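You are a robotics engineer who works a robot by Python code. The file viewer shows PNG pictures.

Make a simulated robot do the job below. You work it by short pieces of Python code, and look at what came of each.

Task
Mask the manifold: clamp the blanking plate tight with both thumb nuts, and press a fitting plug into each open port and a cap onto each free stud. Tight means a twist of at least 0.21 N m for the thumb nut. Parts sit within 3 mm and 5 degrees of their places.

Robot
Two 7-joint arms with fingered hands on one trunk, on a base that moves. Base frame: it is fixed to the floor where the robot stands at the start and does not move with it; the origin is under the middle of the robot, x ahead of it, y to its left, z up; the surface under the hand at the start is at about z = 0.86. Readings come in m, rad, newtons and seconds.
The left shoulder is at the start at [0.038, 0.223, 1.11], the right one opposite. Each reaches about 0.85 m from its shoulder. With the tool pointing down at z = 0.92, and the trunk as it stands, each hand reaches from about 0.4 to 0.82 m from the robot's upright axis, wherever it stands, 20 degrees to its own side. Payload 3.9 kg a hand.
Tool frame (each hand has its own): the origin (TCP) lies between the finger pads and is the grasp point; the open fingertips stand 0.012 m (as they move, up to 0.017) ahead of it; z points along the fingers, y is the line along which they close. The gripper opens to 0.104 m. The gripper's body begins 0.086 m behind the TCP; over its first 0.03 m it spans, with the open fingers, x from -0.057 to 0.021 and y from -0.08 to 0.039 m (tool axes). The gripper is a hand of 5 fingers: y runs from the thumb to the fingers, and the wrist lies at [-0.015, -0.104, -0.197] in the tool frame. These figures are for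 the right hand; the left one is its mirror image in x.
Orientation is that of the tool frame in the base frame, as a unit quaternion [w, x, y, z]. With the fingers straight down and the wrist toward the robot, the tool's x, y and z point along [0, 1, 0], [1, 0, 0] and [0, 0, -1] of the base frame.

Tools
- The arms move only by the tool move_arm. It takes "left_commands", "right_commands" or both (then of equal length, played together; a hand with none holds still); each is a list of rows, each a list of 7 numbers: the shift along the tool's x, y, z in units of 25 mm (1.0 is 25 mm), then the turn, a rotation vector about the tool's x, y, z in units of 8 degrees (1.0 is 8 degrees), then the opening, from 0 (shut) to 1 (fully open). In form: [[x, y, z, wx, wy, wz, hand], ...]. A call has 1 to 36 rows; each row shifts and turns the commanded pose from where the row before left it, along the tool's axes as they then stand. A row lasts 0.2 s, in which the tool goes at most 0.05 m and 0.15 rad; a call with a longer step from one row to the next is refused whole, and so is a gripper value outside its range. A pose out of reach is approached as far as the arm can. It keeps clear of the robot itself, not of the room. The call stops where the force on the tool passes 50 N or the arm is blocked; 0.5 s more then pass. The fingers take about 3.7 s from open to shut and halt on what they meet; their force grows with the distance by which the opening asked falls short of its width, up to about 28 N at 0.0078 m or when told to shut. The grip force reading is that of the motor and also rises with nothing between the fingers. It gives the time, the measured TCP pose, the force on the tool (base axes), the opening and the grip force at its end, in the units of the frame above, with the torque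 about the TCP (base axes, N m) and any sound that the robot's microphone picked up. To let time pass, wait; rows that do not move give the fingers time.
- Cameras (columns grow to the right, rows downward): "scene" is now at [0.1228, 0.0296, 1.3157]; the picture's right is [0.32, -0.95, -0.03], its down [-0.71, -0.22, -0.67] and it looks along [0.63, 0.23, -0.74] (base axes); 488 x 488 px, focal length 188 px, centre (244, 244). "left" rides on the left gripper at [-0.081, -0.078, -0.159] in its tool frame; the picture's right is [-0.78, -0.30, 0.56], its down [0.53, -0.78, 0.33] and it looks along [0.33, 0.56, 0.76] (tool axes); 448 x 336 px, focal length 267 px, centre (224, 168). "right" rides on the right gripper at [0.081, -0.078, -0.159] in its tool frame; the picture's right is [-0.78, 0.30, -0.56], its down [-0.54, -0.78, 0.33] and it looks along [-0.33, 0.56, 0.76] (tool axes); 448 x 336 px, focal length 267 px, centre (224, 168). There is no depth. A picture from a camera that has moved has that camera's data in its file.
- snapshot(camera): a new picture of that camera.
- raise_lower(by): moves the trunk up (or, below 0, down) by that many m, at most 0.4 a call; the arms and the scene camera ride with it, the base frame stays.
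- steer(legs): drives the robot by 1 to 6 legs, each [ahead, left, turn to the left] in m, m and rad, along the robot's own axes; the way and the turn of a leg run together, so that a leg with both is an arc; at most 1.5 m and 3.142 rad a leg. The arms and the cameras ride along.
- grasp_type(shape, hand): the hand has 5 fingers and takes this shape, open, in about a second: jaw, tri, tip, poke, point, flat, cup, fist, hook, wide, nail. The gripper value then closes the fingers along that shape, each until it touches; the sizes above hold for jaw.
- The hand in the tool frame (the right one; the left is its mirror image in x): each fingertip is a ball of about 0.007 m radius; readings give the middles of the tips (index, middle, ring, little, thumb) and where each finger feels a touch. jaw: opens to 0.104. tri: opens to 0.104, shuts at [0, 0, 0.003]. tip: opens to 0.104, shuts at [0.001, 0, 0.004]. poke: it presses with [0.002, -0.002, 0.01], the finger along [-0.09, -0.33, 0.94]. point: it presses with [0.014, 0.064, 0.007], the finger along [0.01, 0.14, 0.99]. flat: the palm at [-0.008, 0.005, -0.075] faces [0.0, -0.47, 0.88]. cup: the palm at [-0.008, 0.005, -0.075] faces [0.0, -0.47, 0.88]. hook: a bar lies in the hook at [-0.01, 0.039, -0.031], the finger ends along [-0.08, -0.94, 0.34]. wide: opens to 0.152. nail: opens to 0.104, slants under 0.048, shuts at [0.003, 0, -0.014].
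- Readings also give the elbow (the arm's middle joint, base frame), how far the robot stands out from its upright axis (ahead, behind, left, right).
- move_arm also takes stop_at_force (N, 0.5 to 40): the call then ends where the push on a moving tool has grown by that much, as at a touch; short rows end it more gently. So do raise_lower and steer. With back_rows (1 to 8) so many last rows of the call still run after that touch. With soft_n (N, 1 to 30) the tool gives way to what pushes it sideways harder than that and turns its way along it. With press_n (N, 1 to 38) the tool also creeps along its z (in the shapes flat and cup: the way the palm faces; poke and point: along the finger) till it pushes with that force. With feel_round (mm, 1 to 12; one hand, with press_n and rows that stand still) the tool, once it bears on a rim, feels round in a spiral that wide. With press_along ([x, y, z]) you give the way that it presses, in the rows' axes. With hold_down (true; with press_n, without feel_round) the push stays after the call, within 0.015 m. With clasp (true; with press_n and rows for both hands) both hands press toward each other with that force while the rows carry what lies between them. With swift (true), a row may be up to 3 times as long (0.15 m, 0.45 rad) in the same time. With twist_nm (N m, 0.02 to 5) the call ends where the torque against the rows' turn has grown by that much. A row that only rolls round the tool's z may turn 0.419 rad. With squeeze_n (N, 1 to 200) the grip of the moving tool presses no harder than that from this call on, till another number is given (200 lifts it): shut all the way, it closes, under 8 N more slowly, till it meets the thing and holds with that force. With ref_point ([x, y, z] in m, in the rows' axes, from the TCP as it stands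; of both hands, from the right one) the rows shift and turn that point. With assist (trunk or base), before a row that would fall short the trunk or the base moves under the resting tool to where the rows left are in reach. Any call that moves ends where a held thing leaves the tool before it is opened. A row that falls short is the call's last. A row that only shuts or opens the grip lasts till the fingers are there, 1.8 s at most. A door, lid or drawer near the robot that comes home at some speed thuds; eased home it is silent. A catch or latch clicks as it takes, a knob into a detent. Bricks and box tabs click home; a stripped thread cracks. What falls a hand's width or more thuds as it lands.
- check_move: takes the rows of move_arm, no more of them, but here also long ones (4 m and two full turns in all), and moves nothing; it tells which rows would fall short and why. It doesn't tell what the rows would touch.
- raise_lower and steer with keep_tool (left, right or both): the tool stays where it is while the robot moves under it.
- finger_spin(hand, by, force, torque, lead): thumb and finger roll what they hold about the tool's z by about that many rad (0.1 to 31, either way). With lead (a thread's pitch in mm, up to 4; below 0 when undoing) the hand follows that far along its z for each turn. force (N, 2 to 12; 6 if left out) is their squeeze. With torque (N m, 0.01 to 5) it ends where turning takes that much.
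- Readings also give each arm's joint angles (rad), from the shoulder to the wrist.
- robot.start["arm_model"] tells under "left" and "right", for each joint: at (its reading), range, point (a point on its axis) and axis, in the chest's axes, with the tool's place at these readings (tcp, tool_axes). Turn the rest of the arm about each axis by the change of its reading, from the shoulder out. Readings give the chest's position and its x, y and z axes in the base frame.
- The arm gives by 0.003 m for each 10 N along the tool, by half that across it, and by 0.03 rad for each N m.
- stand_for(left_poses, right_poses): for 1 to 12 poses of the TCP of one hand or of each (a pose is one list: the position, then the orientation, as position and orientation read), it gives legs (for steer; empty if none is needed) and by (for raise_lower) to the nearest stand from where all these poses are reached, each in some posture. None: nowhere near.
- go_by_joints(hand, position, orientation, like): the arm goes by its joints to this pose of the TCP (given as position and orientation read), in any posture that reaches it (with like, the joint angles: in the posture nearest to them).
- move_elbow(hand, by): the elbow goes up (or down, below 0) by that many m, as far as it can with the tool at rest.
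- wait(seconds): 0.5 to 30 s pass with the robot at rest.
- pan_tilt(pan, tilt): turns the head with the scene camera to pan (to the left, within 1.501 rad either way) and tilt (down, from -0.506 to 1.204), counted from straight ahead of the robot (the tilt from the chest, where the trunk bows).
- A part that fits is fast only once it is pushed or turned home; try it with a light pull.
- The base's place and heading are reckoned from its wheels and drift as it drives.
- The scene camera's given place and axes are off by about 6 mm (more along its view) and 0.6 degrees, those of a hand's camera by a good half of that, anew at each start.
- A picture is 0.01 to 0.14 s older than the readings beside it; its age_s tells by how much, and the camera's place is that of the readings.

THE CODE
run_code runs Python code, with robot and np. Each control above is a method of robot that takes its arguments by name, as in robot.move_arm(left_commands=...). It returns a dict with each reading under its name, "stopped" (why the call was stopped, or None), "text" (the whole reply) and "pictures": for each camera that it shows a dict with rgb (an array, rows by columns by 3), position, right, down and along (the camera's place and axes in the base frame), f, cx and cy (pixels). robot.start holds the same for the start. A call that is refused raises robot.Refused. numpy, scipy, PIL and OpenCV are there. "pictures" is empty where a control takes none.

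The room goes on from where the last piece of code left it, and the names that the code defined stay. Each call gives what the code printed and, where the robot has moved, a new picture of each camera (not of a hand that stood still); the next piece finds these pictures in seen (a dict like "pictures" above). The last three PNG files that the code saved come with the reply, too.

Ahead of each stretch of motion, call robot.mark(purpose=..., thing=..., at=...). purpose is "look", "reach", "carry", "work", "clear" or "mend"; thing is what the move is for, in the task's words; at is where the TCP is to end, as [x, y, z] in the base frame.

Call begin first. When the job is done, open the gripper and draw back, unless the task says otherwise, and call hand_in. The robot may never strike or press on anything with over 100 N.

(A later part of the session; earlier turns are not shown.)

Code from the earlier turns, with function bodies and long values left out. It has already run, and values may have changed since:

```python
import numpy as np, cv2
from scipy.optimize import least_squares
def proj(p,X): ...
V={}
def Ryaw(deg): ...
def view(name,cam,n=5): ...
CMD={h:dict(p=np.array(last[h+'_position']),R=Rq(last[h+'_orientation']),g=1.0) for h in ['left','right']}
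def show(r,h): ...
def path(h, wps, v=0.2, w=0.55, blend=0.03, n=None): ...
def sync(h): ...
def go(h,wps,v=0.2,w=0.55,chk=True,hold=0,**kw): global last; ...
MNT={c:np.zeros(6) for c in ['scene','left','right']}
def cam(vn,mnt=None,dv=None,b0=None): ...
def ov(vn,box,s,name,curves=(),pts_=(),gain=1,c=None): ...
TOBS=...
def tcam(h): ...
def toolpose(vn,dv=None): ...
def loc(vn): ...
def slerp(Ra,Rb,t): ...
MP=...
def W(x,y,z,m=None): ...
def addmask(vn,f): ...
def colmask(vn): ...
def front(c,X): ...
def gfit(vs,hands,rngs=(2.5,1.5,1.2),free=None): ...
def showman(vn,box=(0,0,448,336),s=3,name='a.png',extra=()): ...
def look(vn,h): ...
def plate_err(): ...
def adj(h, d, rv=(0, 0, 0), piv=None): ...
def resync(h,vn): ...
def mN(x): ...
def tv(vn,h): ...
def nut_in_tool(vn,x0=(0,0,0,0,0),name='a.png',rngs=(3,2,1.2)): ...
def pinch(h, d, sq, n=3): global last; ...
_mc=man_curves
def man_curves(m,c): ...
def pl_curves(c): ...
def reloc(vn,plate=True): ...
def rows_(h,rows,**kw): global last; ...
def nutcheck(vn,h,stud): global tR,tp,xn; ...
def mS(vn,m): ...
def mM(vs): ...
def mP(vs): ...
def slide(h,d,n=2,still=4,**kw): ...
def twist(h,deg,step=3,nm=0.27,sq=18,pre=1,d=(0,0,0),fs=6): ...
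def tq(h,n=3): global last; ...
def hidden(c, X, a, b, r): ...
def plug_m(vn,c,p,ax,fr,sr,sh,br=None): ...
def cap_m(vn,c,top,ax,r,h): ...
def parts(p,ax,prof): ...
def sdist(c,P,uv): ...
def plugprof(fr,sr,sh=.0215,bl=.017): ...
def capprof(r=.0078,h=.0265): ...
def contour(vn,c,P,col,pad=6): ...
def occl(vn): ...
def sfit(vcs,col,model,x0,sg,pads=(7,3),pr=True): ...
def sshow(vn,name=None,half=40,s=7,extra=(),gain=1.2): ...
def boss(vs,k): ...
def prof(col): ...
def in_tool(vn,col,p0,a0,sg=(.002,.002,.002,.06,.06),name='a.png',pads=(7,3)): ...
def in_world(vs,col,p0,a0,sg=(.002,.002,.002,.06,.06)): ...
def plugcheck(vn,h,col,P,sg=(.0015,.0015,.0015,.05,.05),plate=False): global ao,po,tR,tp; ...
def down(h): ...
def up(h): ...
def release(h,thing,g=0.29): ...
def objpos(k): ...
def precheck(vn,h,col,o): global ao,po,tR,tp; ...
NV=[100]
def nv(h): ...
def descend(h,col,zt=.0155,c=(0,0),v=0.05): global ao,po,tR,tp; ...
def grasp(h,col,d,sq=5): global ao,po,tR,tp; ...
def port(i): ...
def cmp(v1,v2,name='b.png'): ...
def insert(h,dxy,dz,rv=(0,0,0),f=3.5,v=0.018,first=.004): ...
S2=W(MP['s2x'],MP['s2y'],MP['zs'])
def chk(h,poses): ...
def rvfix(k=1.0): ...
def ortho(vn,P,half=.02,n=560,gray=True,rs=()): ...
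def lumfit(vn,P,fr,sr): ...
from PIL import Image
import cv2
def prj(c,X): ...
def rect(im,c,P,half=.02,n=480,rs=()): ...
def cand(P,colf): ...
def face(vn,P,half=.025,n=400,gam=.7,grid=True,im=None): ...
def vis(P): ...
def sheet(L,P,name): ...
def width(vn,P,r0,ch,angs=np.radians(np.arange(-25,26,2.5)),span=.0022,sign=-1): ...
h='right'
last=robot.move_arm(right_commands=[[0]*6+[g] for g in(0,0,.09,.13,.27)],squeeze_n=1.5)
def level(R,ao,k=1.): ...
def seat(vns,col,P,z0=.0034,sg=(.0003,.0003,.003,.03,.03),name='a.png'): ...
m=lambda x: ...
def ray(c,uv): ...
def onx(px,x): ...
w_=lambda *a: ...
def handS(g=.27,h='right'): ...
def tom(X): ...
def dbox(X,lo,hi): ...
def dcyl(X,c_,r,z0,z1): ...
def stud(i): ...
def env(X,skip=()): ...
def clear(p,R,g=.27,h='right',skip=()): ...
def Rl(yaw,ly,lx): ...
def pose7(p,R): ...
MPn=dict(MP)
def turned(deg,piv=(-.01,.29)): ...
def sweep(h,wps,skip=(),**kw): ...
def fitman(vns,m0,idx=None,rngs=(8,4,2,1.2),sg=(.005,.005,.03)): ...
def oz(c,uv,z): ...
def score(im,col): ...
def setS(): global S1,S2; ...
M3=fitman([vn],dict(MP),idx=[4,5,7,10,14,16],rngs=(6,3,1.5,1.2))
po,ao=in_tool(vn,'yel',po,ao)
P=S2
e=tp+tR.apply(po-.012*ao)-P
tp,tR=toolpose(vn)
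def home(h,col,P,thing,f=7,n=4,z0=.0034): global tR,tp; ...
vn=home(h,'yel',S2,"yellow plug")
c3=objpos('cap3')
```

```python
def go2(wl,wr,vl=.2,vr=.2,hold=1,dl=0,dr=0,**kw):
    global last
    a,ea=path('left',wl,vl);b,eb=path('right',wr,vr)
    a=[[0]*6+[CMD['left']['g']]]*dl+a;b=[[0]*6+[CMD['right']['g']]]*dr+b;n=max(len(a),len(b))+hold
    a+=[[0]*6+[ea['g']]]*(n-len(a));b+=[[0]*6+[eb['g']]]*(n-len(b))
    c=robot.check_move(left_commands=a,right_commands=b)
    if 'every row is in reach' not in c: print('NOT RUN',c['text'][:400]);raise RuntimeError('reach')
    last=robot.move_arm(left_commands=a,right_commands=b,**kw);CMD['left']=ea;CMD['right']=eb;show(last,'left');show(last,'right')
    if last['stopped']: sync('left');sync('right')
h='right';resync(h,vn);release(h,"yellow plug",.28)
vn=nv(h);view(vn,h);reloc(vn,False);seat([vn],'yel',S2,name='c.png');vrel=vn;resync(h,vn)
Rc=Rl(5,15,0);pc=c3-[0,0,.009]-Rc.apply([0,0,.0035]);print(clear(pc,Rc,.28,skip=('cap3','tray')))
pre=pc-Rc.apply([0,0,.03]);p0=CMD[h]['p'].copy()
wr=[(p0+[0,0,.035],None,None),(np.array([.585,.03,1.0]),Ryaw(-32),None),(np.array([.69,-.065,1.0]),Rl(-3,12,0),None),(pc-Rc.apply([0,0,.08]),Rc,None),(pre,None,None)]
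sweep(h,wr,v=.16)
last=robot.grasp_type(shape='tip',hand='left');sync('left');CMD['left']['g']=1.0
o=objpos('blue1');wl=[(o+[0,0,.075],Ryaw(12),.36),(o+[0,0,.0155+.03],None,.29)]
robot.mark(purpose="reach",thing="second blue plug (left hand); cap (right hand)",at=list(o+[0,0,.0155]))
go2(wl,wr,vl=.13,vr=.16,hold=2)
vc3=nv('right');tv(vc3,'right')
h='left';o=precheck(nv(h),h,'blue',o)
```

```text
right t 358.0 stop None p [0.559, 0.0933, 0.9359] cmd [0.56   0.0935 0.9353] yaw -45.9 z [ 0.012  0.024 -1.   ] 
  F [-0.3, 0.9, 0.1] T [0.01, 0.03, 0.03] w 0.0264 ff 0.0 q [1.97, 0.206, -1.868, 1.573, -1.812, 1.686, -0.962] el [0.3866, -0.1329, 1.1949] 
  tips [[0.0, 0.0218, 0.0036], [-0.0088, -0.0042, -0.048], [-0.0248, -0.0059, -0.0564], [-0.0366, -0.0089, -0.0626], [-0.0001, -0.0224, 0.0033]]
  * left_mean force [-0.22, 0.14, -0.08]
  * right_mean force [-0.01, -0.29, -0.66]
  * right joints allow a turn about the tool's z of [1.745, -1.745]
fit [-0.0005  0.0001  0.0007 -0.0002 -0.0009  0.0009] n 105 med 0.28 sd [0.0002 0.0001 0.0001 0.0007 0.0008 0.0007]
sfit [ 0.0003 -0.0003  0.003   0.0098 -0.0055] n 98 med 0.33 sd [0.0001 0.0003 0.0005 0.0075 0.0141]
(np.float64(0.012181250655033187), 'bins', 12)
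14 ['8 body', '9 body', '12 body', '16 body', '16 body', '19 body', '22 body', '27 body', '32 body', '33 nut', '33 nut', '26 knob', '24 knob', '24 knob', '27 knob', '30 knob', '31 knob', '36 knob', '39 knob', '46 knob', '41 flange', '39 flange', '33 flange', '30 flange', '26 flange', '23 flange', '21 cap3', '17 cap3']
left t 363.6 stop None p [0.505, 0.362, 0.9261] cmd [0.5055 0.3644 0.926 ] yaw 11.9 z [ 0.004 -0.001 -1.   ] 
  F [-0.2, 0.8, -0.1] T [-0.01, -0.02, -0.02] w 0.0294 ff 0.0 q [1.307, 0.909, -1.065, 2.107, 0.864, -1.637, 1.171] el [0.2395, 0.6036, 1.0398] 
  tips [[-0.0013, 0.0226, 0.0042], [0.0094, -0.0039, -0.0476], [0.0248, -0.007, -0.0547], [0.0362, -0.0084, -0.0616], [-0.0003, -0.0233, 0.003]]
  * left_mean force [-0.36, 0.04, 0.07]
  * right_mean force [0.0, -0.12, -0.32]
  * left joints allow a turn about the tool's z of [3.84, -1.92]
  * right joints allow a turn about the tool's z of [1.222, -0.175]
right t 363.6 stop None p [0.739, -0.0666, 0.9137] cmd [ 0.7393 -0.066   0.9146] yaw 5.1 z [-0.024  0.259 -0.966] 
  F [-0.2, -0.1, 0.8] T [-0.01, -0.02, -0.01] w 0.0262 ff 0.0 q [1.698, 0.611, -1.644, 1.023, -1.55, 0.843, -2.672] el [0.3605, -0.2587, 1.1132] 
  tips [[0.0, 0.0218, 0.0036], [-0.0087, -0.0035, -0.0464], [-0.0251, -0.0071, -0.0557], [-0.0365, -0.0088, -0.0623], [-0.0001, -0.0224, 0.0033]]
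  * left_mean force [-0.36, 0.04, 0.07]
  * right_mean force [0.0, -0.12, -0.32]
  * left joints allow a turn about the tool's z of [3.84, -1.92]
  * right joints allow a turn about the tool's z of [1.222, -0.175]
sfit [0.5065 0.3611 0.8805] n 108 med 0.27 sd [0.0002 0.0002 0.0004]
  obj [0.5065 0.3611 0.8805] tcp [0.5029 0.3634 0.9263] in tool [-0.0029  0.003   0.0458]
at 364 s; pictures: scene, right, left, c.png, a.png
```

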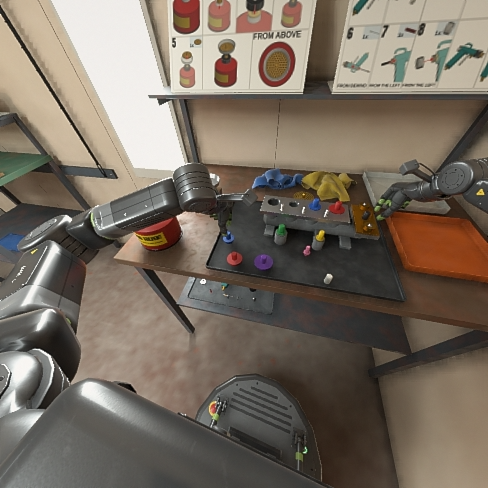

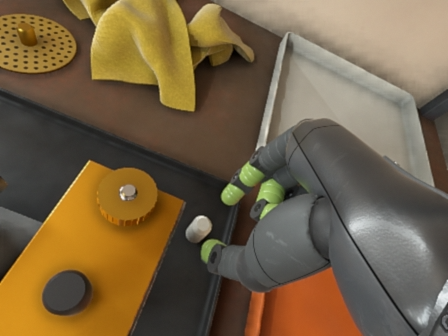

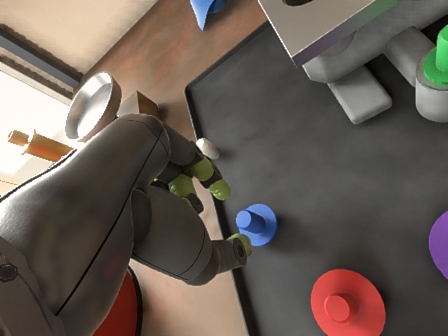

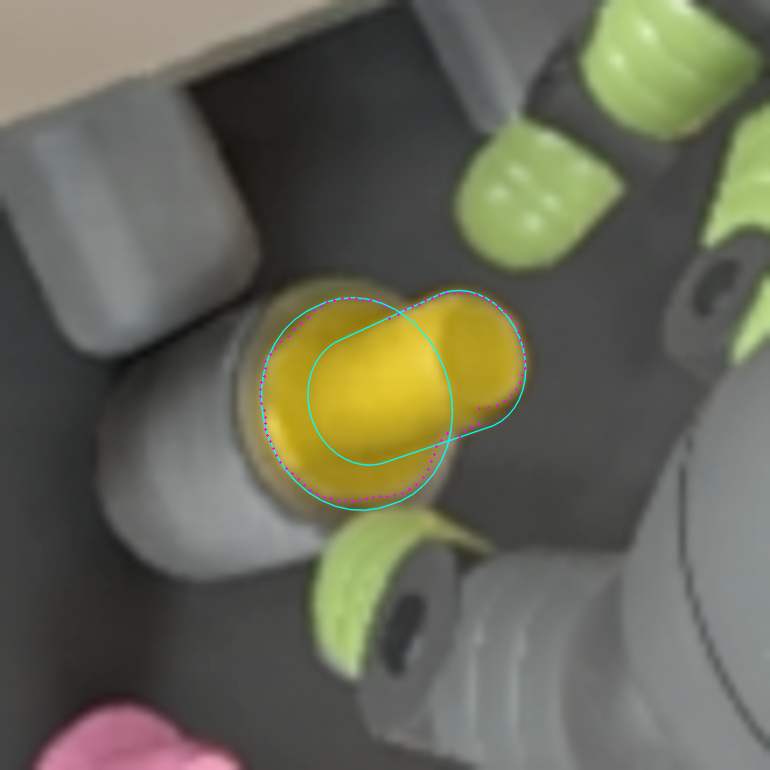

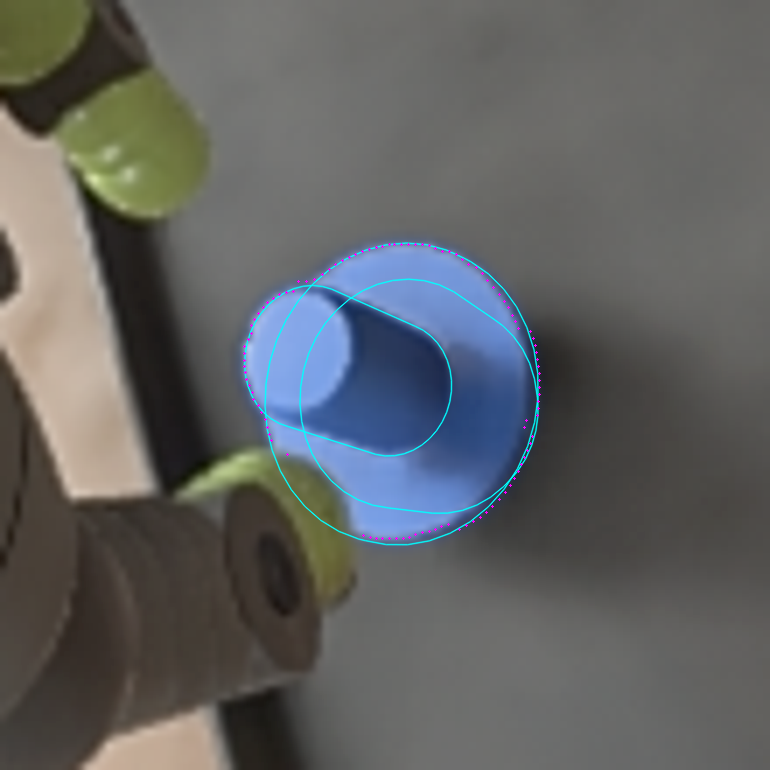

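```python
vl=h+str(NV[0]);print(vl,vc3,len(TOBS),[t[0] for t in TOBS])
A_=(255*(V[vl]['f32'][:,::-1]/255)**.55).astype(np.uint8);B_=(255*(V[vc3]['f32']/255)**.8).astype(np.uint8)
for im_,n_,v_ in((A_,'a.png',vl),(B_,'b.png',vc3)):
    I=np.array(Image.fromarray(im_).crop((180,100,448,336)).resize((1340,1180),Image.BICUBIC))
    uv=proj(tcam(V[v_]['cam']),V[v_]['tips'])
    if v_==vl: uv[:,0]=448-uv[:,0]
    print((uv[[0,4]]-[180,100])*5)
    for q in uv[[0,4]]: cv2.circle(I,tuple(int(a) for a in (q-[180,100])*5),48,(0,255,255),1)
    Image.fromarray(I).save(n_)
```

```text
left139 right138 3 ['right3', 'right3', 'right5']
[[235.6475 466.6604]
 [147.0902 751.4358]]
[[249.728  479.3415]
 [157.4667 753.8861]]
at 364 s; pictures: a.png, b.png
```

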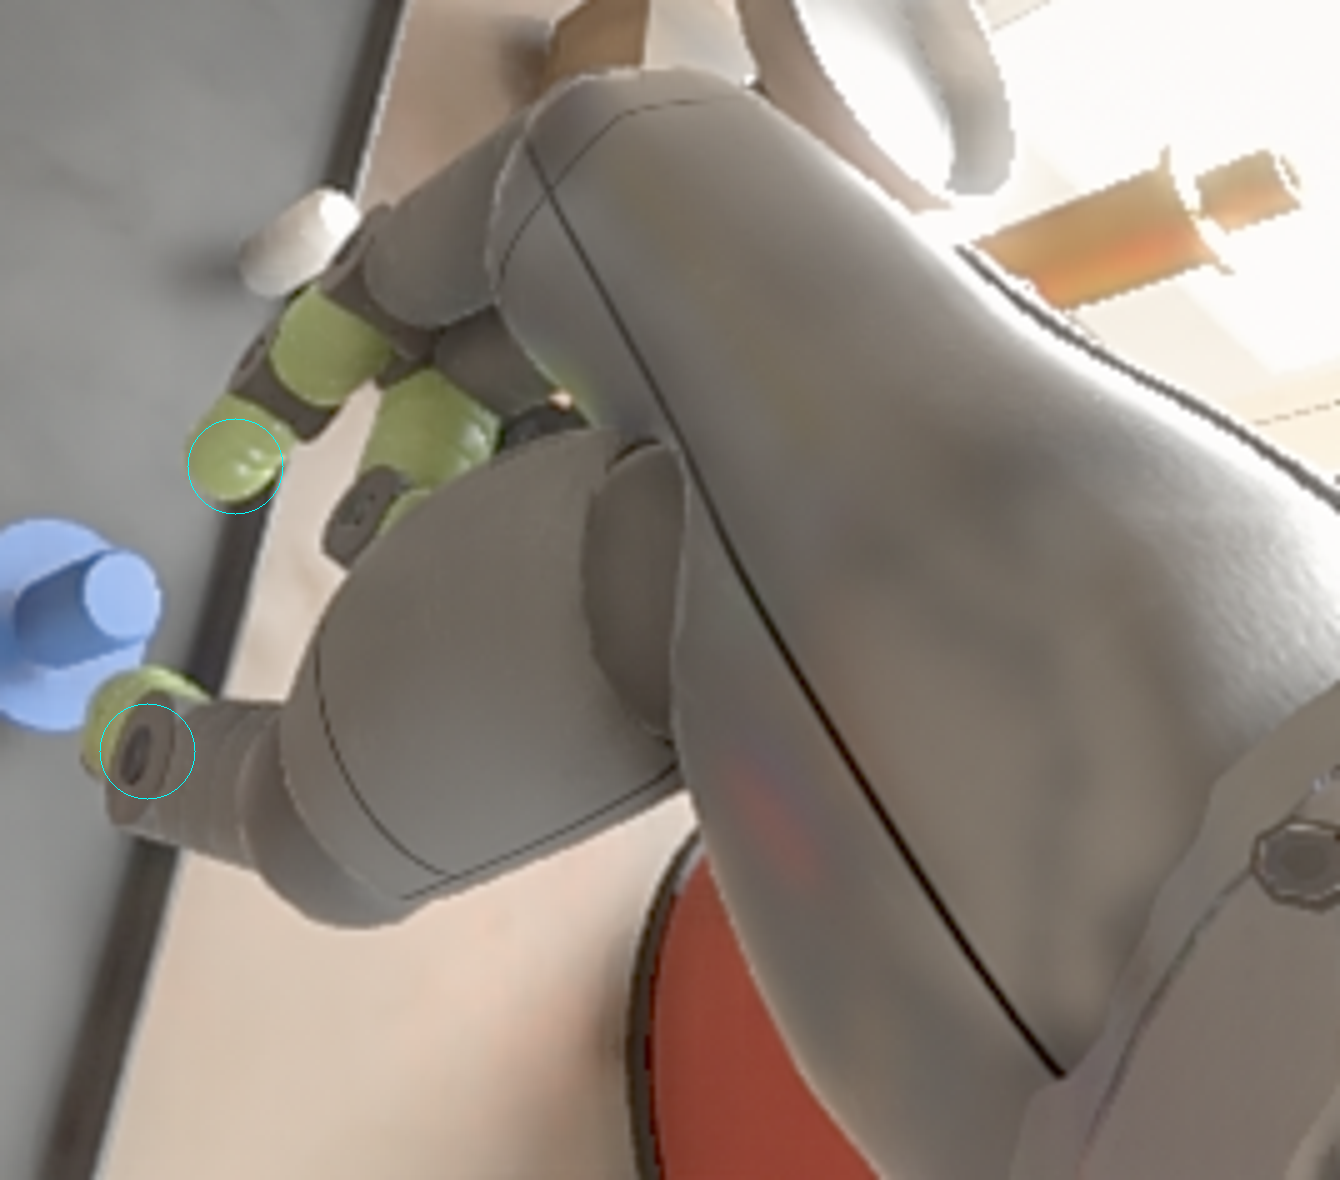

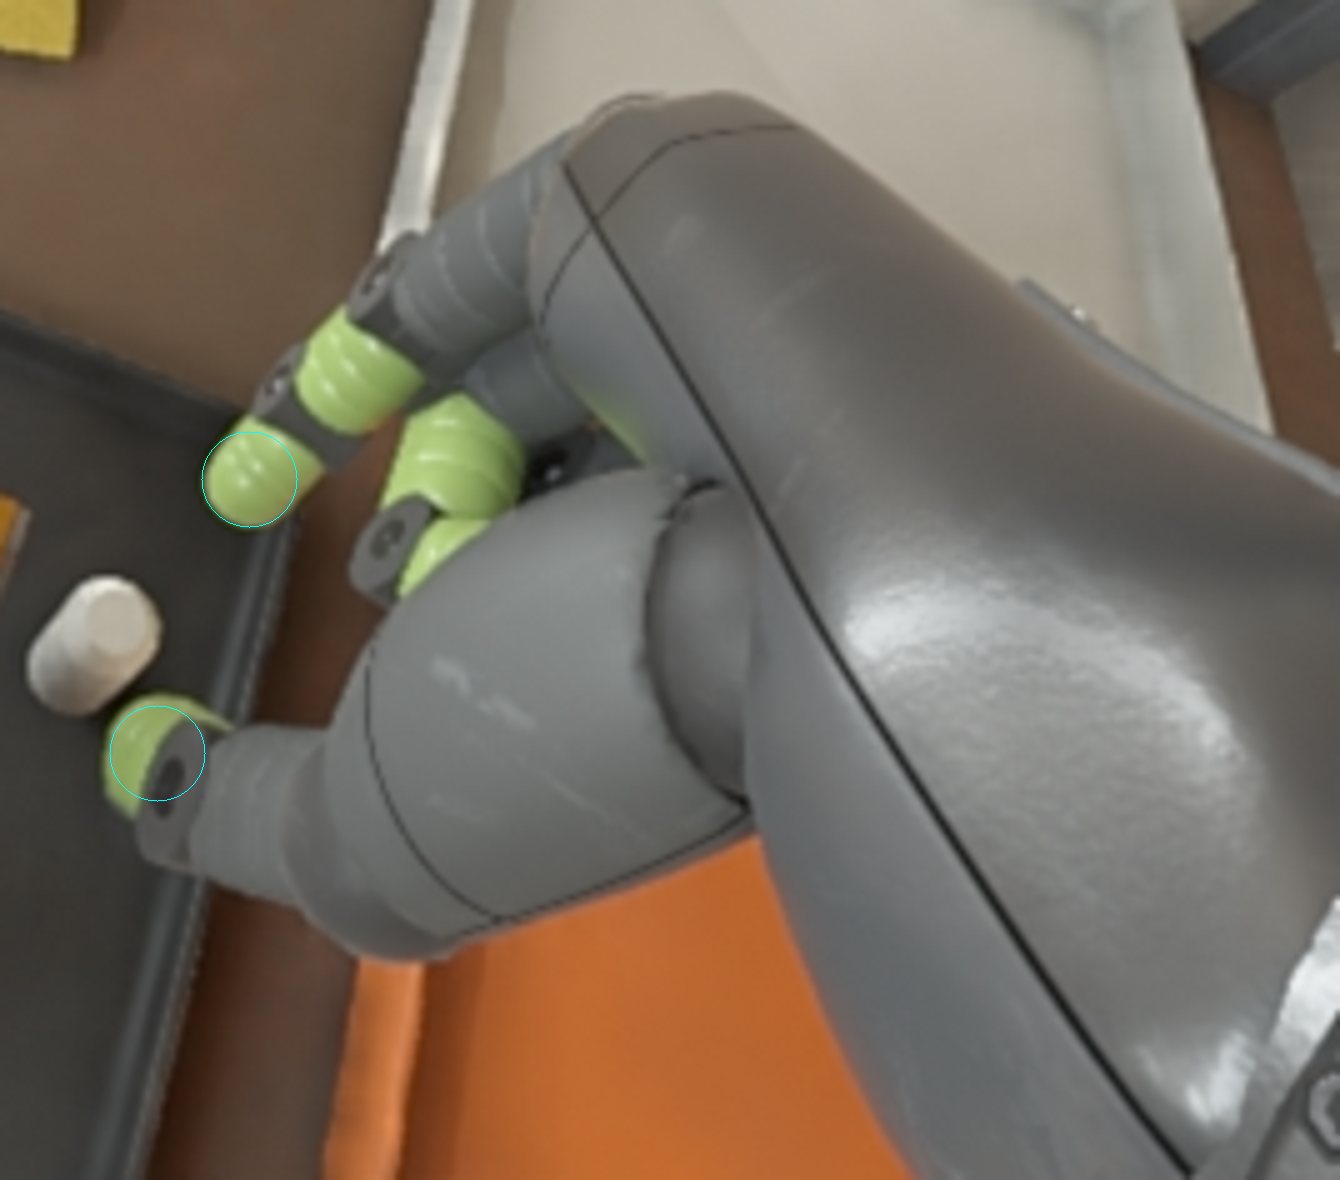

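```python
def L5(q): return np.array([448-(q[0]/5+180),q[1]/5+100])
TL=V[vl]['tips']
feat=[((597,221),(551,191),.021),((566,169),(527,143),.019),((795,127),(741,95),.016),((1192,1175),(1064,1077),.021),((507,919),(455,876),.014),((1022,280),(958,247),.004)]
# pixel places of known things in this view, from the present model
kn=[]
for k,col in(('blue1','blue'),('red1','red')):
    x=sfit([(vl,cam(vl))],col,lambda x:parts(x[:3],[0,0,1],prof(col)),objpos(k),[.003,.003,.0005]);kn.append((objpos(k),proj(cam(vl),x)))
m0=MNT['left'].copy()
def ff(x):
    MNT['left']=x[:6];t=tcam('left');r=[(proj(t,TL[0])-L5((233,453)))/.7,(proj(t,TL[4])-L5((139,728)))/.7]
    for (a_,b_,x0),dx in zip(feat,x[6:12]): r.append((proj(t,onx(a_,x0+dx)[0]*[-1,1,1])-L5(b_))/.6)
    c=cam(vl,dv=x[12:]);r+=[(proj(c,X)-uv)/1.5 for X,uv in kn];ff.r=np.concatenate(r)
    return np.r_[ff.r,x[:3]/.003,x[3:6]/.006,x[6:12]/.004,x[12:15]/.0007,x[15:]/.0015]
s_=least_squares(ff,np.r_[m0,np.zeros(12)],x_scale=.003);ff(s_.x);print(m0,'->',s_.x,'\n',ff.r,np.sqrt(np.diag(np.linalg.inv(s_.jac.T@s_.jac)))[:6])
MNT['left']=s_.x[:6].copy()
TOBS+=[(vl,TL[0],L5((233,453)),.7),(vl,TL[4],L5((139,728)),.7)]+[(vl,onx(a_,x0+dx)[0]*[-1,1,1],L5(b_),.8) for (a_,b_,x0),dx in zip(feat,s_.x[6:12])]
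o=precheck(vl,h,'blue',objpos('blue1'))
ov(vl,(0,0,448,336),3,'b.png',curves=[X for X in _mc(MP,cam(vl))[4:17] if front(cam(vl),X).all()],gain=1.2)
ov('left2',(300,0,448,130),7,'c.png',curves=_mc(MPn,cam('left2'))[4:11],gain=1.2);
```

```text
sfit [0.5065 0.3611 0.8805] n 108 med 0.27 sd [0.0002 0.0002 0.0004]
sfit [0.4385 0.3116 0.8788] n 164 med 0.17 sd [0.     0.0001 0.0003]
[ 0.0015 -0.0003  0.0012  0.0024  0.0017 -0.0005] -> [-0.002   0.0016  0.      0.0007  0.0098 -0.0081  0.0025  0.0013  0.0034 -0.0014 -0.0022  0.0019 -0.0004 -0.0003  0.0002  0.0003 -0.0005  0.    ] 
 [ 2.5318 -0.4251  1.1282  1.3749 -0.3225  0.5739 -0.1871  0.3845 -0.402   0.8403  0.3727  0.4243 -0.639  -1.6977 -0.718  -0.9277 -0.7346 -0.0839 -0.3144
 -0.4835] [0.0004 0.0004 0.0003 0.0029 0.0029 0.0036]
sfit [0.5046 0.3628 0.8807] n 109 med 0.34 sd [0.0002 0.0002 0.0004]
  obj [0.5046 0.3628 0.8807] tcp [0.5029 0.3634 0.9263] in tool [-0.0009  0.0014  0.0456]
at 364 s; pictures: a.png, b.png, c.png
```

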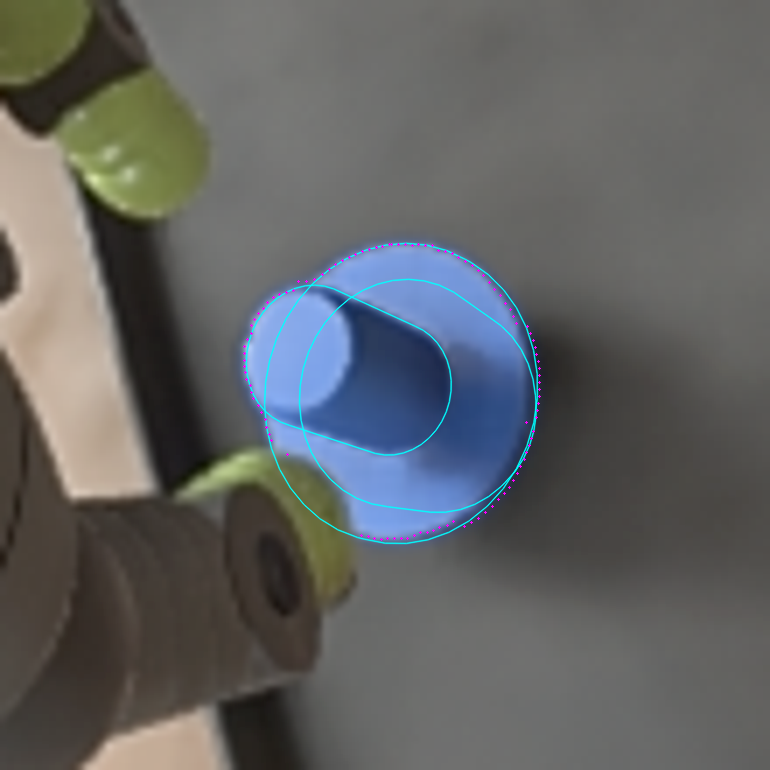

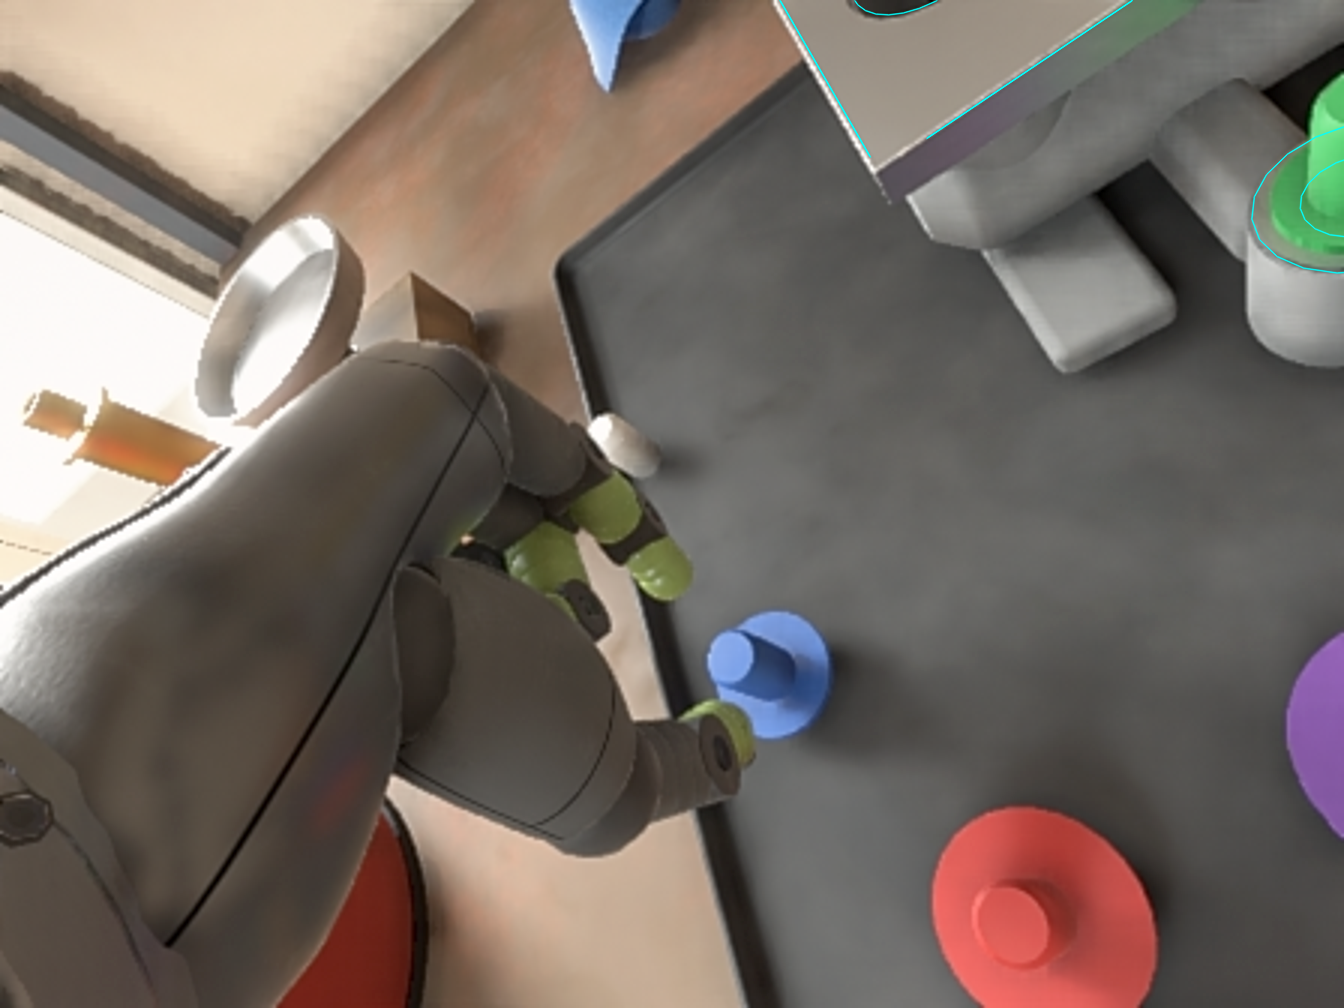

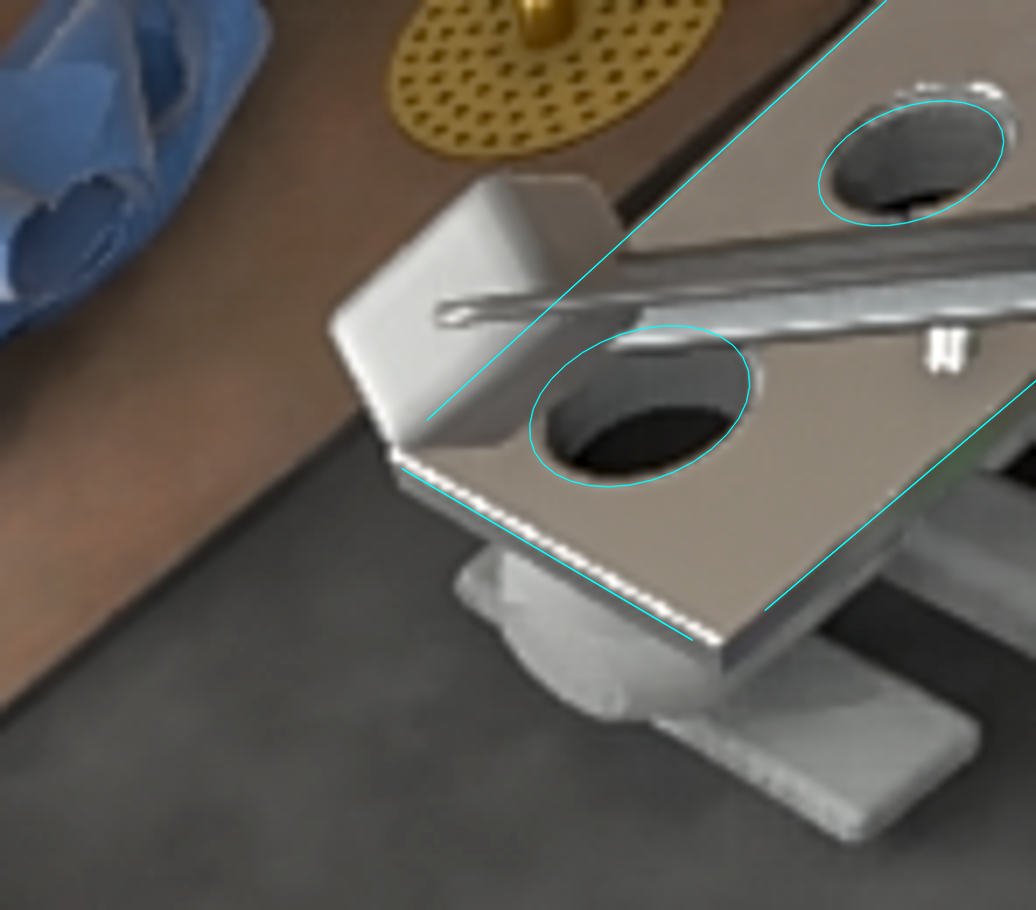

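```python
d=descend(h,'blue',zt=.0155,c=(-.0005,0));print(d)
grasp(h,'blue',d,sq=5)
```

```text
left t 364.8 stop None p [0.5064, 0.3639, 0.8984] cmd [0.5071 0.3644 0.8959] yaw 11.9 z [ 0.004 -0.001 -1.   ] 
  F [0.2, 0.7, -0.1] T [-0.02, 0.03, -0.03] w 0.0294 ff 0.0 q [1.246, 0.916, -1.091, 2.101, 0.801, -1.581, 1.182] el [0.2342, 0.6032, 1.0289] 
  tips [[-0.0013, 0.0226, 0.0042], [0.0094, -0.0039, -0.0476], [0.0248, -0.007, -0.0547], [0.0362, -0.0084, -0.0616], [-0.0003, -0.0233, 0.003]]
  * left joints allow a turn about the tool's z of [3.84, -1.92]
sfit [-0.0013 -0.      0.0166 -0.0006  0.0033] n 111 med 0.22 sd [0.0002 0.0002 0.0005 0.0041 0.0039]
  at the tips [-0.0013  0.      0.0035] h 0.0131 axis [-0.0006  0.0033 -1.    ]
[-0.0008 -0.      0.0011]
left t 366.9 stop None p [0.5055, 0.364, 0.8968] cmd [0.5073 0.3636 0.8948] yaw 11.9 z [ 0.004 -0.001 -1.   ] 
  F [0.0, 0.8, -0.8] T [-0.02, 0.0, -0.03] w 0.0116 ff 5.4 q [1.244, 0.913, -1.093, 2.1, 0.796, -1.581, 1.183] el [0.2355, 0.6029, 1.0273] 
  tips [[-0.0011, 0.011, 0.0041], [0.0091, -0.0031, -0.0553], [0.0246, -0.0069, -0.0625], [0.0357, -0.0071, -0.0685], [0.0, -0.0155, 0.0036]]
  * left_mean force [-0.15, 0.0, -0.1]
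  * left_touch [[0.0002, 0.0062, 0.0036], None, None, None, [-0.0012, -0.0096, 0.0029]]
  * right_mean force [0.26, 0.03, -0.01]
  * left joints allow a turn about the tool's z of [3.84, -1.92]
sfit [ 0.0005 -0.0013  0.0154 -0.0095 -0.0044] n 85 med 0.15 sd [0.0002 0.0003 0.0006 0.0094 0.0098]
  at the tips [ 0.0004 -0.0014  0.0035] h 0.0119 axis [-0.0095 -0.0044 -0.9999]
at 367 s; pictures: scene, left, a.png
```

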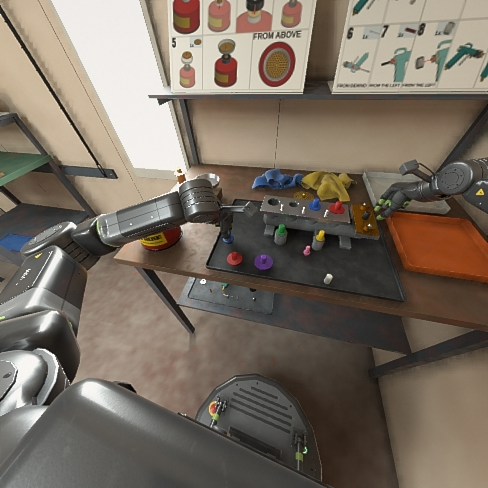

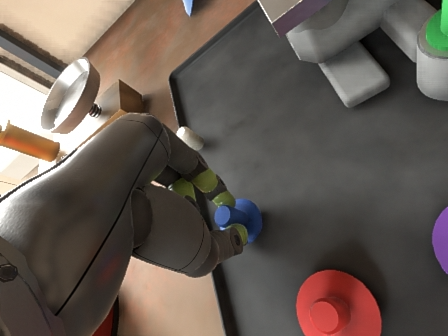

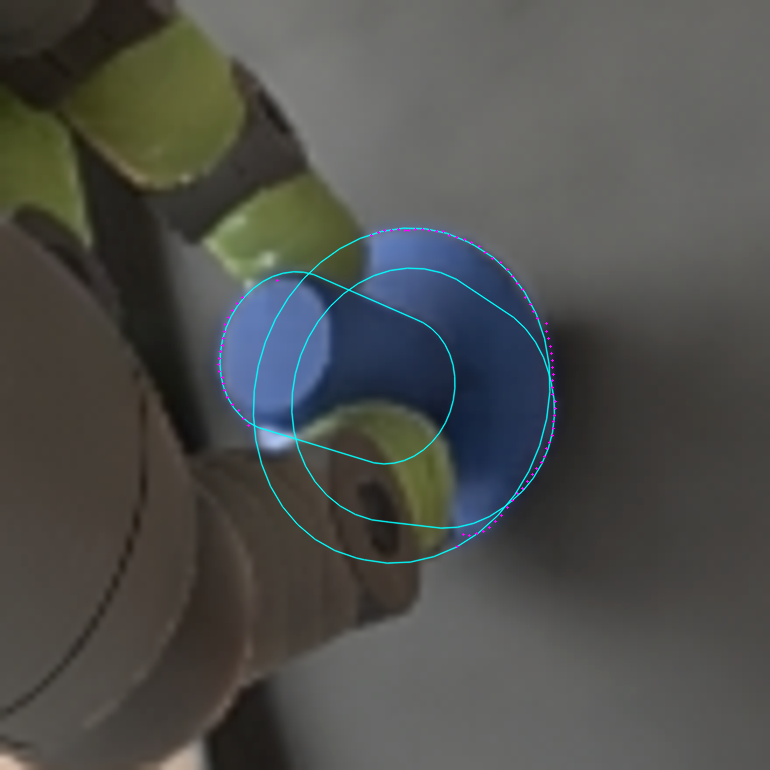

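```python
def carry(h,P,yaw,thing,hov=.010,L=.0166,zc=1.027,v=.16,R=None,dz=.023):
    Rp=Ryaw(yaw) if R is None else R;tg=P+[0,0,hov]-Rp.apply(po-L*ao);p0=CMD[h]['p'].copy();dd=(tg-p0)[:2];u=dd/np.linalg.norm(dd)
    wps=[(p0+[0,0,.03],None,0),(np.r_[p0[:2]+.3*dd,zc],slerp(CMD[h]['R'],Rp,.5),0),(np.r_[tg[:2]-.006*u,zc],Rp,0),(tg,None,0)]
    robot.mark(purpose="carry",thing=thing,at=list(tg-[0,0,dz]));go(h,wps,v=v,hold=1)
P=port(2);carry(h,P,3,"second blue plug")
vn=nv(h);po0,ao0=po.copy(),ao.copy();e=plugcheck(vn,h,'blue',P)
ov(vn,(0,0,448,336),3,'b.png',curves=[X for X in _mc(MP,cam(vn))[4:] if front(cam(vn),X).all()],gain=1.2);
```

```text
left t 370.4 stop None p [0.6382, 0.1912, 1.0016] cmd [0.6395 0.1933 0.9994] yaw 3.1 z [ 0.001  0.004 -1.   ] 
  F [-0.7, 0.9, -0.1] T [0.02, -0.07, -0.01] w 0.0116 ff 5.5 q [1.593, 0.269, -1.143, 1.386, 0.848, -1.606, 0.953] el [0.3646, 0.4311, 1.0906] 
  tips [[-0.0011, 0.011, 0.0041], [0.0077, -0.002, -0.057], [0.0253, -0.0057, -0.0639], [0.0368, -0.007, -0.0687], [0.0, -0.0155, 0.0036]]
  * left_touch [[0.0005, 0.0057, 0.0043], None, None, None, [0.0003, -0.0099, 0.0031]]
  * left joints allow a turn about the tool's z of [1.745, -1.396]
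fit [-0.0012  0.0008 -0.0002  0.0012 -0.0006  0.0034] n 108 med 0.31 sd [0.0002 0.0002 0.0001 0.0008 0.0008 0.0006]
sfit [ 0.0003 -0.0014  0.0165  0.0268  0.0556] n 88 med 0.30 sd [0.0003 0.0004 0.0008 0.0126 0.009 ]
  at the tips [ 0.0006 -0.0007  0.0035] h 0.0130 axis [ 0.0267  0.0555 -0.9981]
  top [-0.0015 -0.0021  0.0273] axis [0.0502 0.022  0.9985] tip [-0.0024 -0.0024  0.0107] tcp [0.6381 0.1915 1.0013]
at 370 s; pictures: scene, left, a.png, b.png
```

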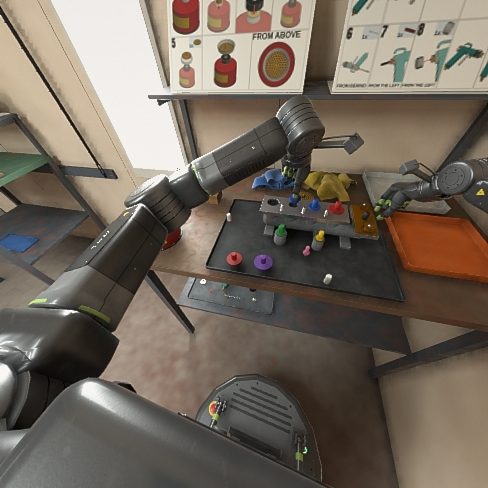

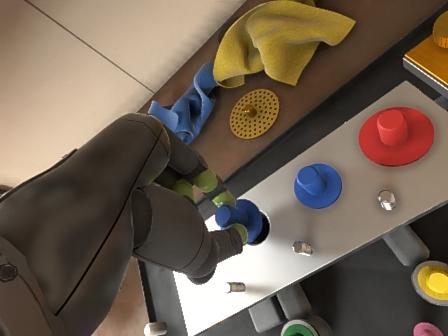

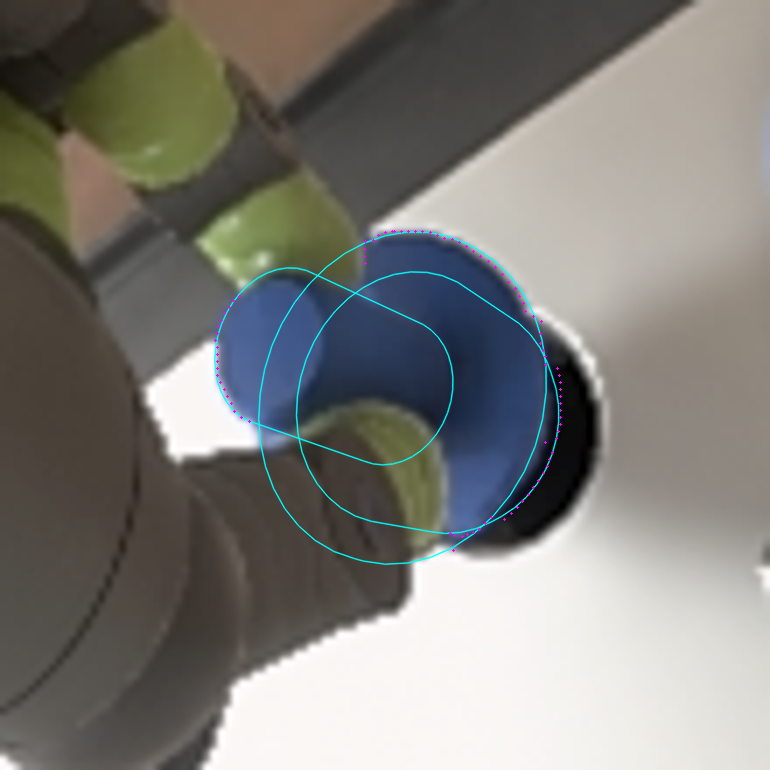

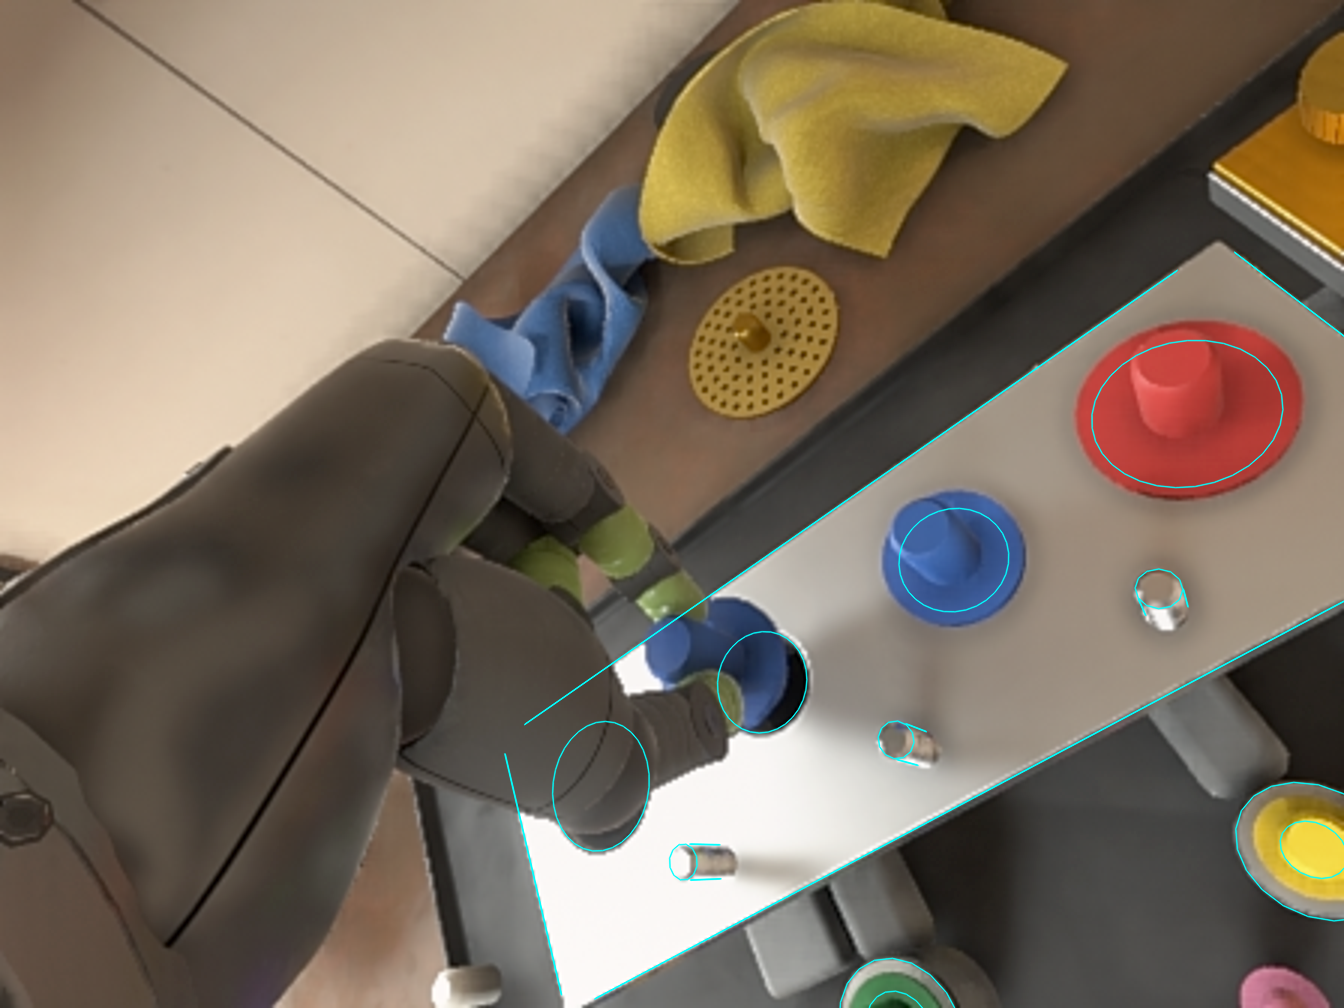

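```python
po=np.array([.0008,-.0013,.0156]);ao=np.array([.005,.012,-1]);ao/=np.linalg.norm(ao)
e=tp+tR.apply(po-.012*ao)-P;print(e,tR.apply(ao))
robot.mark(purpose="work",thing="second blue plug",at=list(CMD[h]['p']-[0,0,.025]))
insert(h,(-e[0],-e[1]),e[2]+.0086+.004,rv=rvfix(.5),f=3.5,first=.006)
vn=nv(h);view(vn,h);reloc(vn,False);tp,tR=toolpose(vn);print(tp);seat([vn],'blue',P)
```

```text
[-0.0015 -0.0015  0.0162] [ 0.0078 -0.002   1.    ]
left t 373.0 stop stopped in row 11 (left hand): the force on the tool changed by as much as was asked; the commanded pose now lies on the row's line, as far along as the tool got p [0.6391, 0.1935, 0.9777] cmd [0.641  0.1949 0.9707] yaw 3.1 z [ 0.001  0.004 -1.   ] 
  F [-1.7, -1.2, -0.7] T [0.01, -0.03, 0.0] w 0.0112 ff 5.1 q [1.548, 0.281, -1.154, 1.401, 0.819, -1.574, 0.963] el [0.3653, 0.4321, 1.0726] 
  tips [[-0.0011, 0.011, 0.0041], [0.0077, -0.002, -0.057], [0.0253, -0.0057, -0.0639], [0.0368, -0.007, -0.0687], [0.0, -0.0155, 0.0036]]
  * left_touch [[0.0002, 0.0063, 0.0039], None, None, None, [0.0002, -0.0101, 0.0033]]
  * left joints allow a turn about the tool's z of [1.745, -1.396]
  * heard snap
  * stopped in row 11 (left hand) the force on the tool changed by as much as was asked; the commanded pose now lies on the row's line, as far along as the tool got
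fit [-0.0009 -0.0005  0.0004  0.0004 -0.0013  0.0001] n 76 med 0.39 sd [0.0002 0.0002 0.0001 0.0007 0.0008 0.0007]
[0.6385 0.1933 0.9772]
sfit [-0.0006  0.0003  0.0018  0.0082  0.0084] n 85 med 0.11 sd [0.0002 0.0002 0.0005 0.0119 0.0158]
at 373 s; pictures: scene, left, a.png
```

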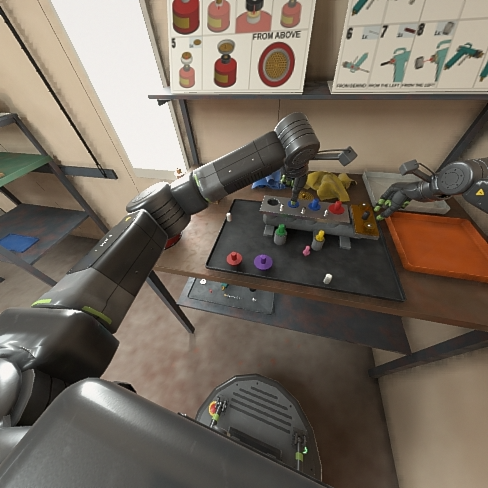

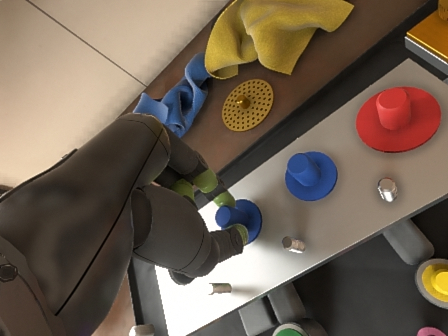

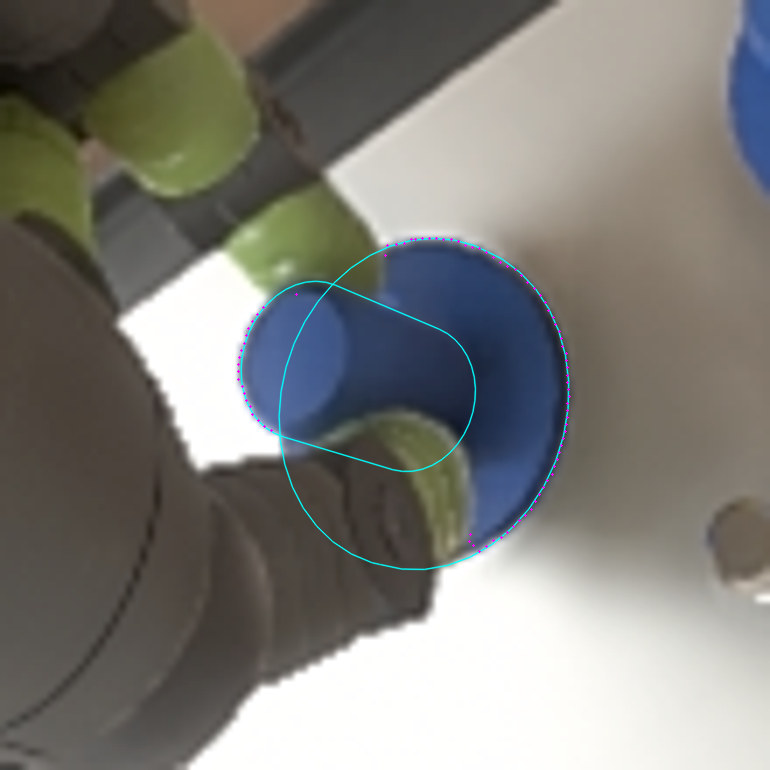

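```python
vn=home(h,'blue',P,"second blue plug")
```

```text
left t 374.0 stop None p [0.6395, 0.1934, 0.9763] cmd [0.6391 0.1935 0.9777] yaw 3.2 z [ 0.007  0.004 -1.   ] 
  F [-1.5, -0.2, 7.5] T [0.03, 0.06, -0.03] w 0.0132 ff 6.3 q [1.541, 0.283, -1.154, 1.405, 0.812, -1.569, 0.965] el [0.3636, 0.433, 1.0743] 
  tips [[-0.0011, 0.011, 0.0041], [0.008, -0.0016, -0.0575], [0.026, -0.0044, -0.0652], [0.0368, -0.0065, -0.0698], [0.0001, -0.0148, 0.0019]]
  * left_mean force [-1.1, -0.4, 4.59]
  * left_touch [[0.0011, 0.0054, 0.0037], None, None, None, [-0.0005, -0.01, 0.0012]]
  * right_mean force [-0.17, -0.08, 0.08]
  * left joints allow a turn about the tool's z of [1.745, -1.396]
fit [-0.0009  0.0003  0.0013  0.0008 -0.0014  0.0029] n 82 med 0.33 sd [0.0002 0.0002 0.0001 0.0008 0.0008 0.0006]
[0.6388 0.1932 0.9754]
sfit [-0.0003  0.0001  0.0023  0.0118 -0.006 ] n 83 med 0.11 sd [0.0002 0.0002 0.0005 0.0121 0.0158]
left t 375.4 stop None p [0.6387, 0.1932, 0.978] cmd [0.6395 0.1934 0.9763] yaw 3.2 z [ 0.003  0.006 -1.   ] 
  F [-1.5, -1.2, -4.9] T [0.01, -0.02, -0.01] w 0.0128 ff 7.0 q [1.546, 0.281, -1.15, 1.403, 0.815, -1.578, 0.962] el [0.3641, 0.4352, 1.0774] 
  tips [[-0.0011, 0.0105, 0.0044], [0.008, -0.0016, -0.0575], [0.026, -0.0044, -0.0652], [0.0368, -0.0065, -0.0698], [-0.0003, -0.016, 0.0029]]
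  * left_mean force [-1.38, -0.79, -1.84]
  * left_touch [[0.0004, 0.0058, 0.0044], None, None, None, [0.0007, -0.0101, 0.0029]]
  * right_mean force [0.05, 0.08, 0.05]
  * left joints allow a turn about the tool's z of [1.745, -1.396]
fit [-0.0009 -0.0001  0.0009  0.001  -0.0016  0.0022] n 81 med 0.28 sd [0.0002 0.0002 0.0001 0.0008 0.0008 0.0006]
[0.6393 0.1934 0.9776]
sfit [-0.0002  0.0001  0.0024  0.0063 -0.0078] n 83 med 0.12 sd [0.0002 0.0002 0.0005 0.012  0.0155]
at 375 s; pictures: scene, a.png
```

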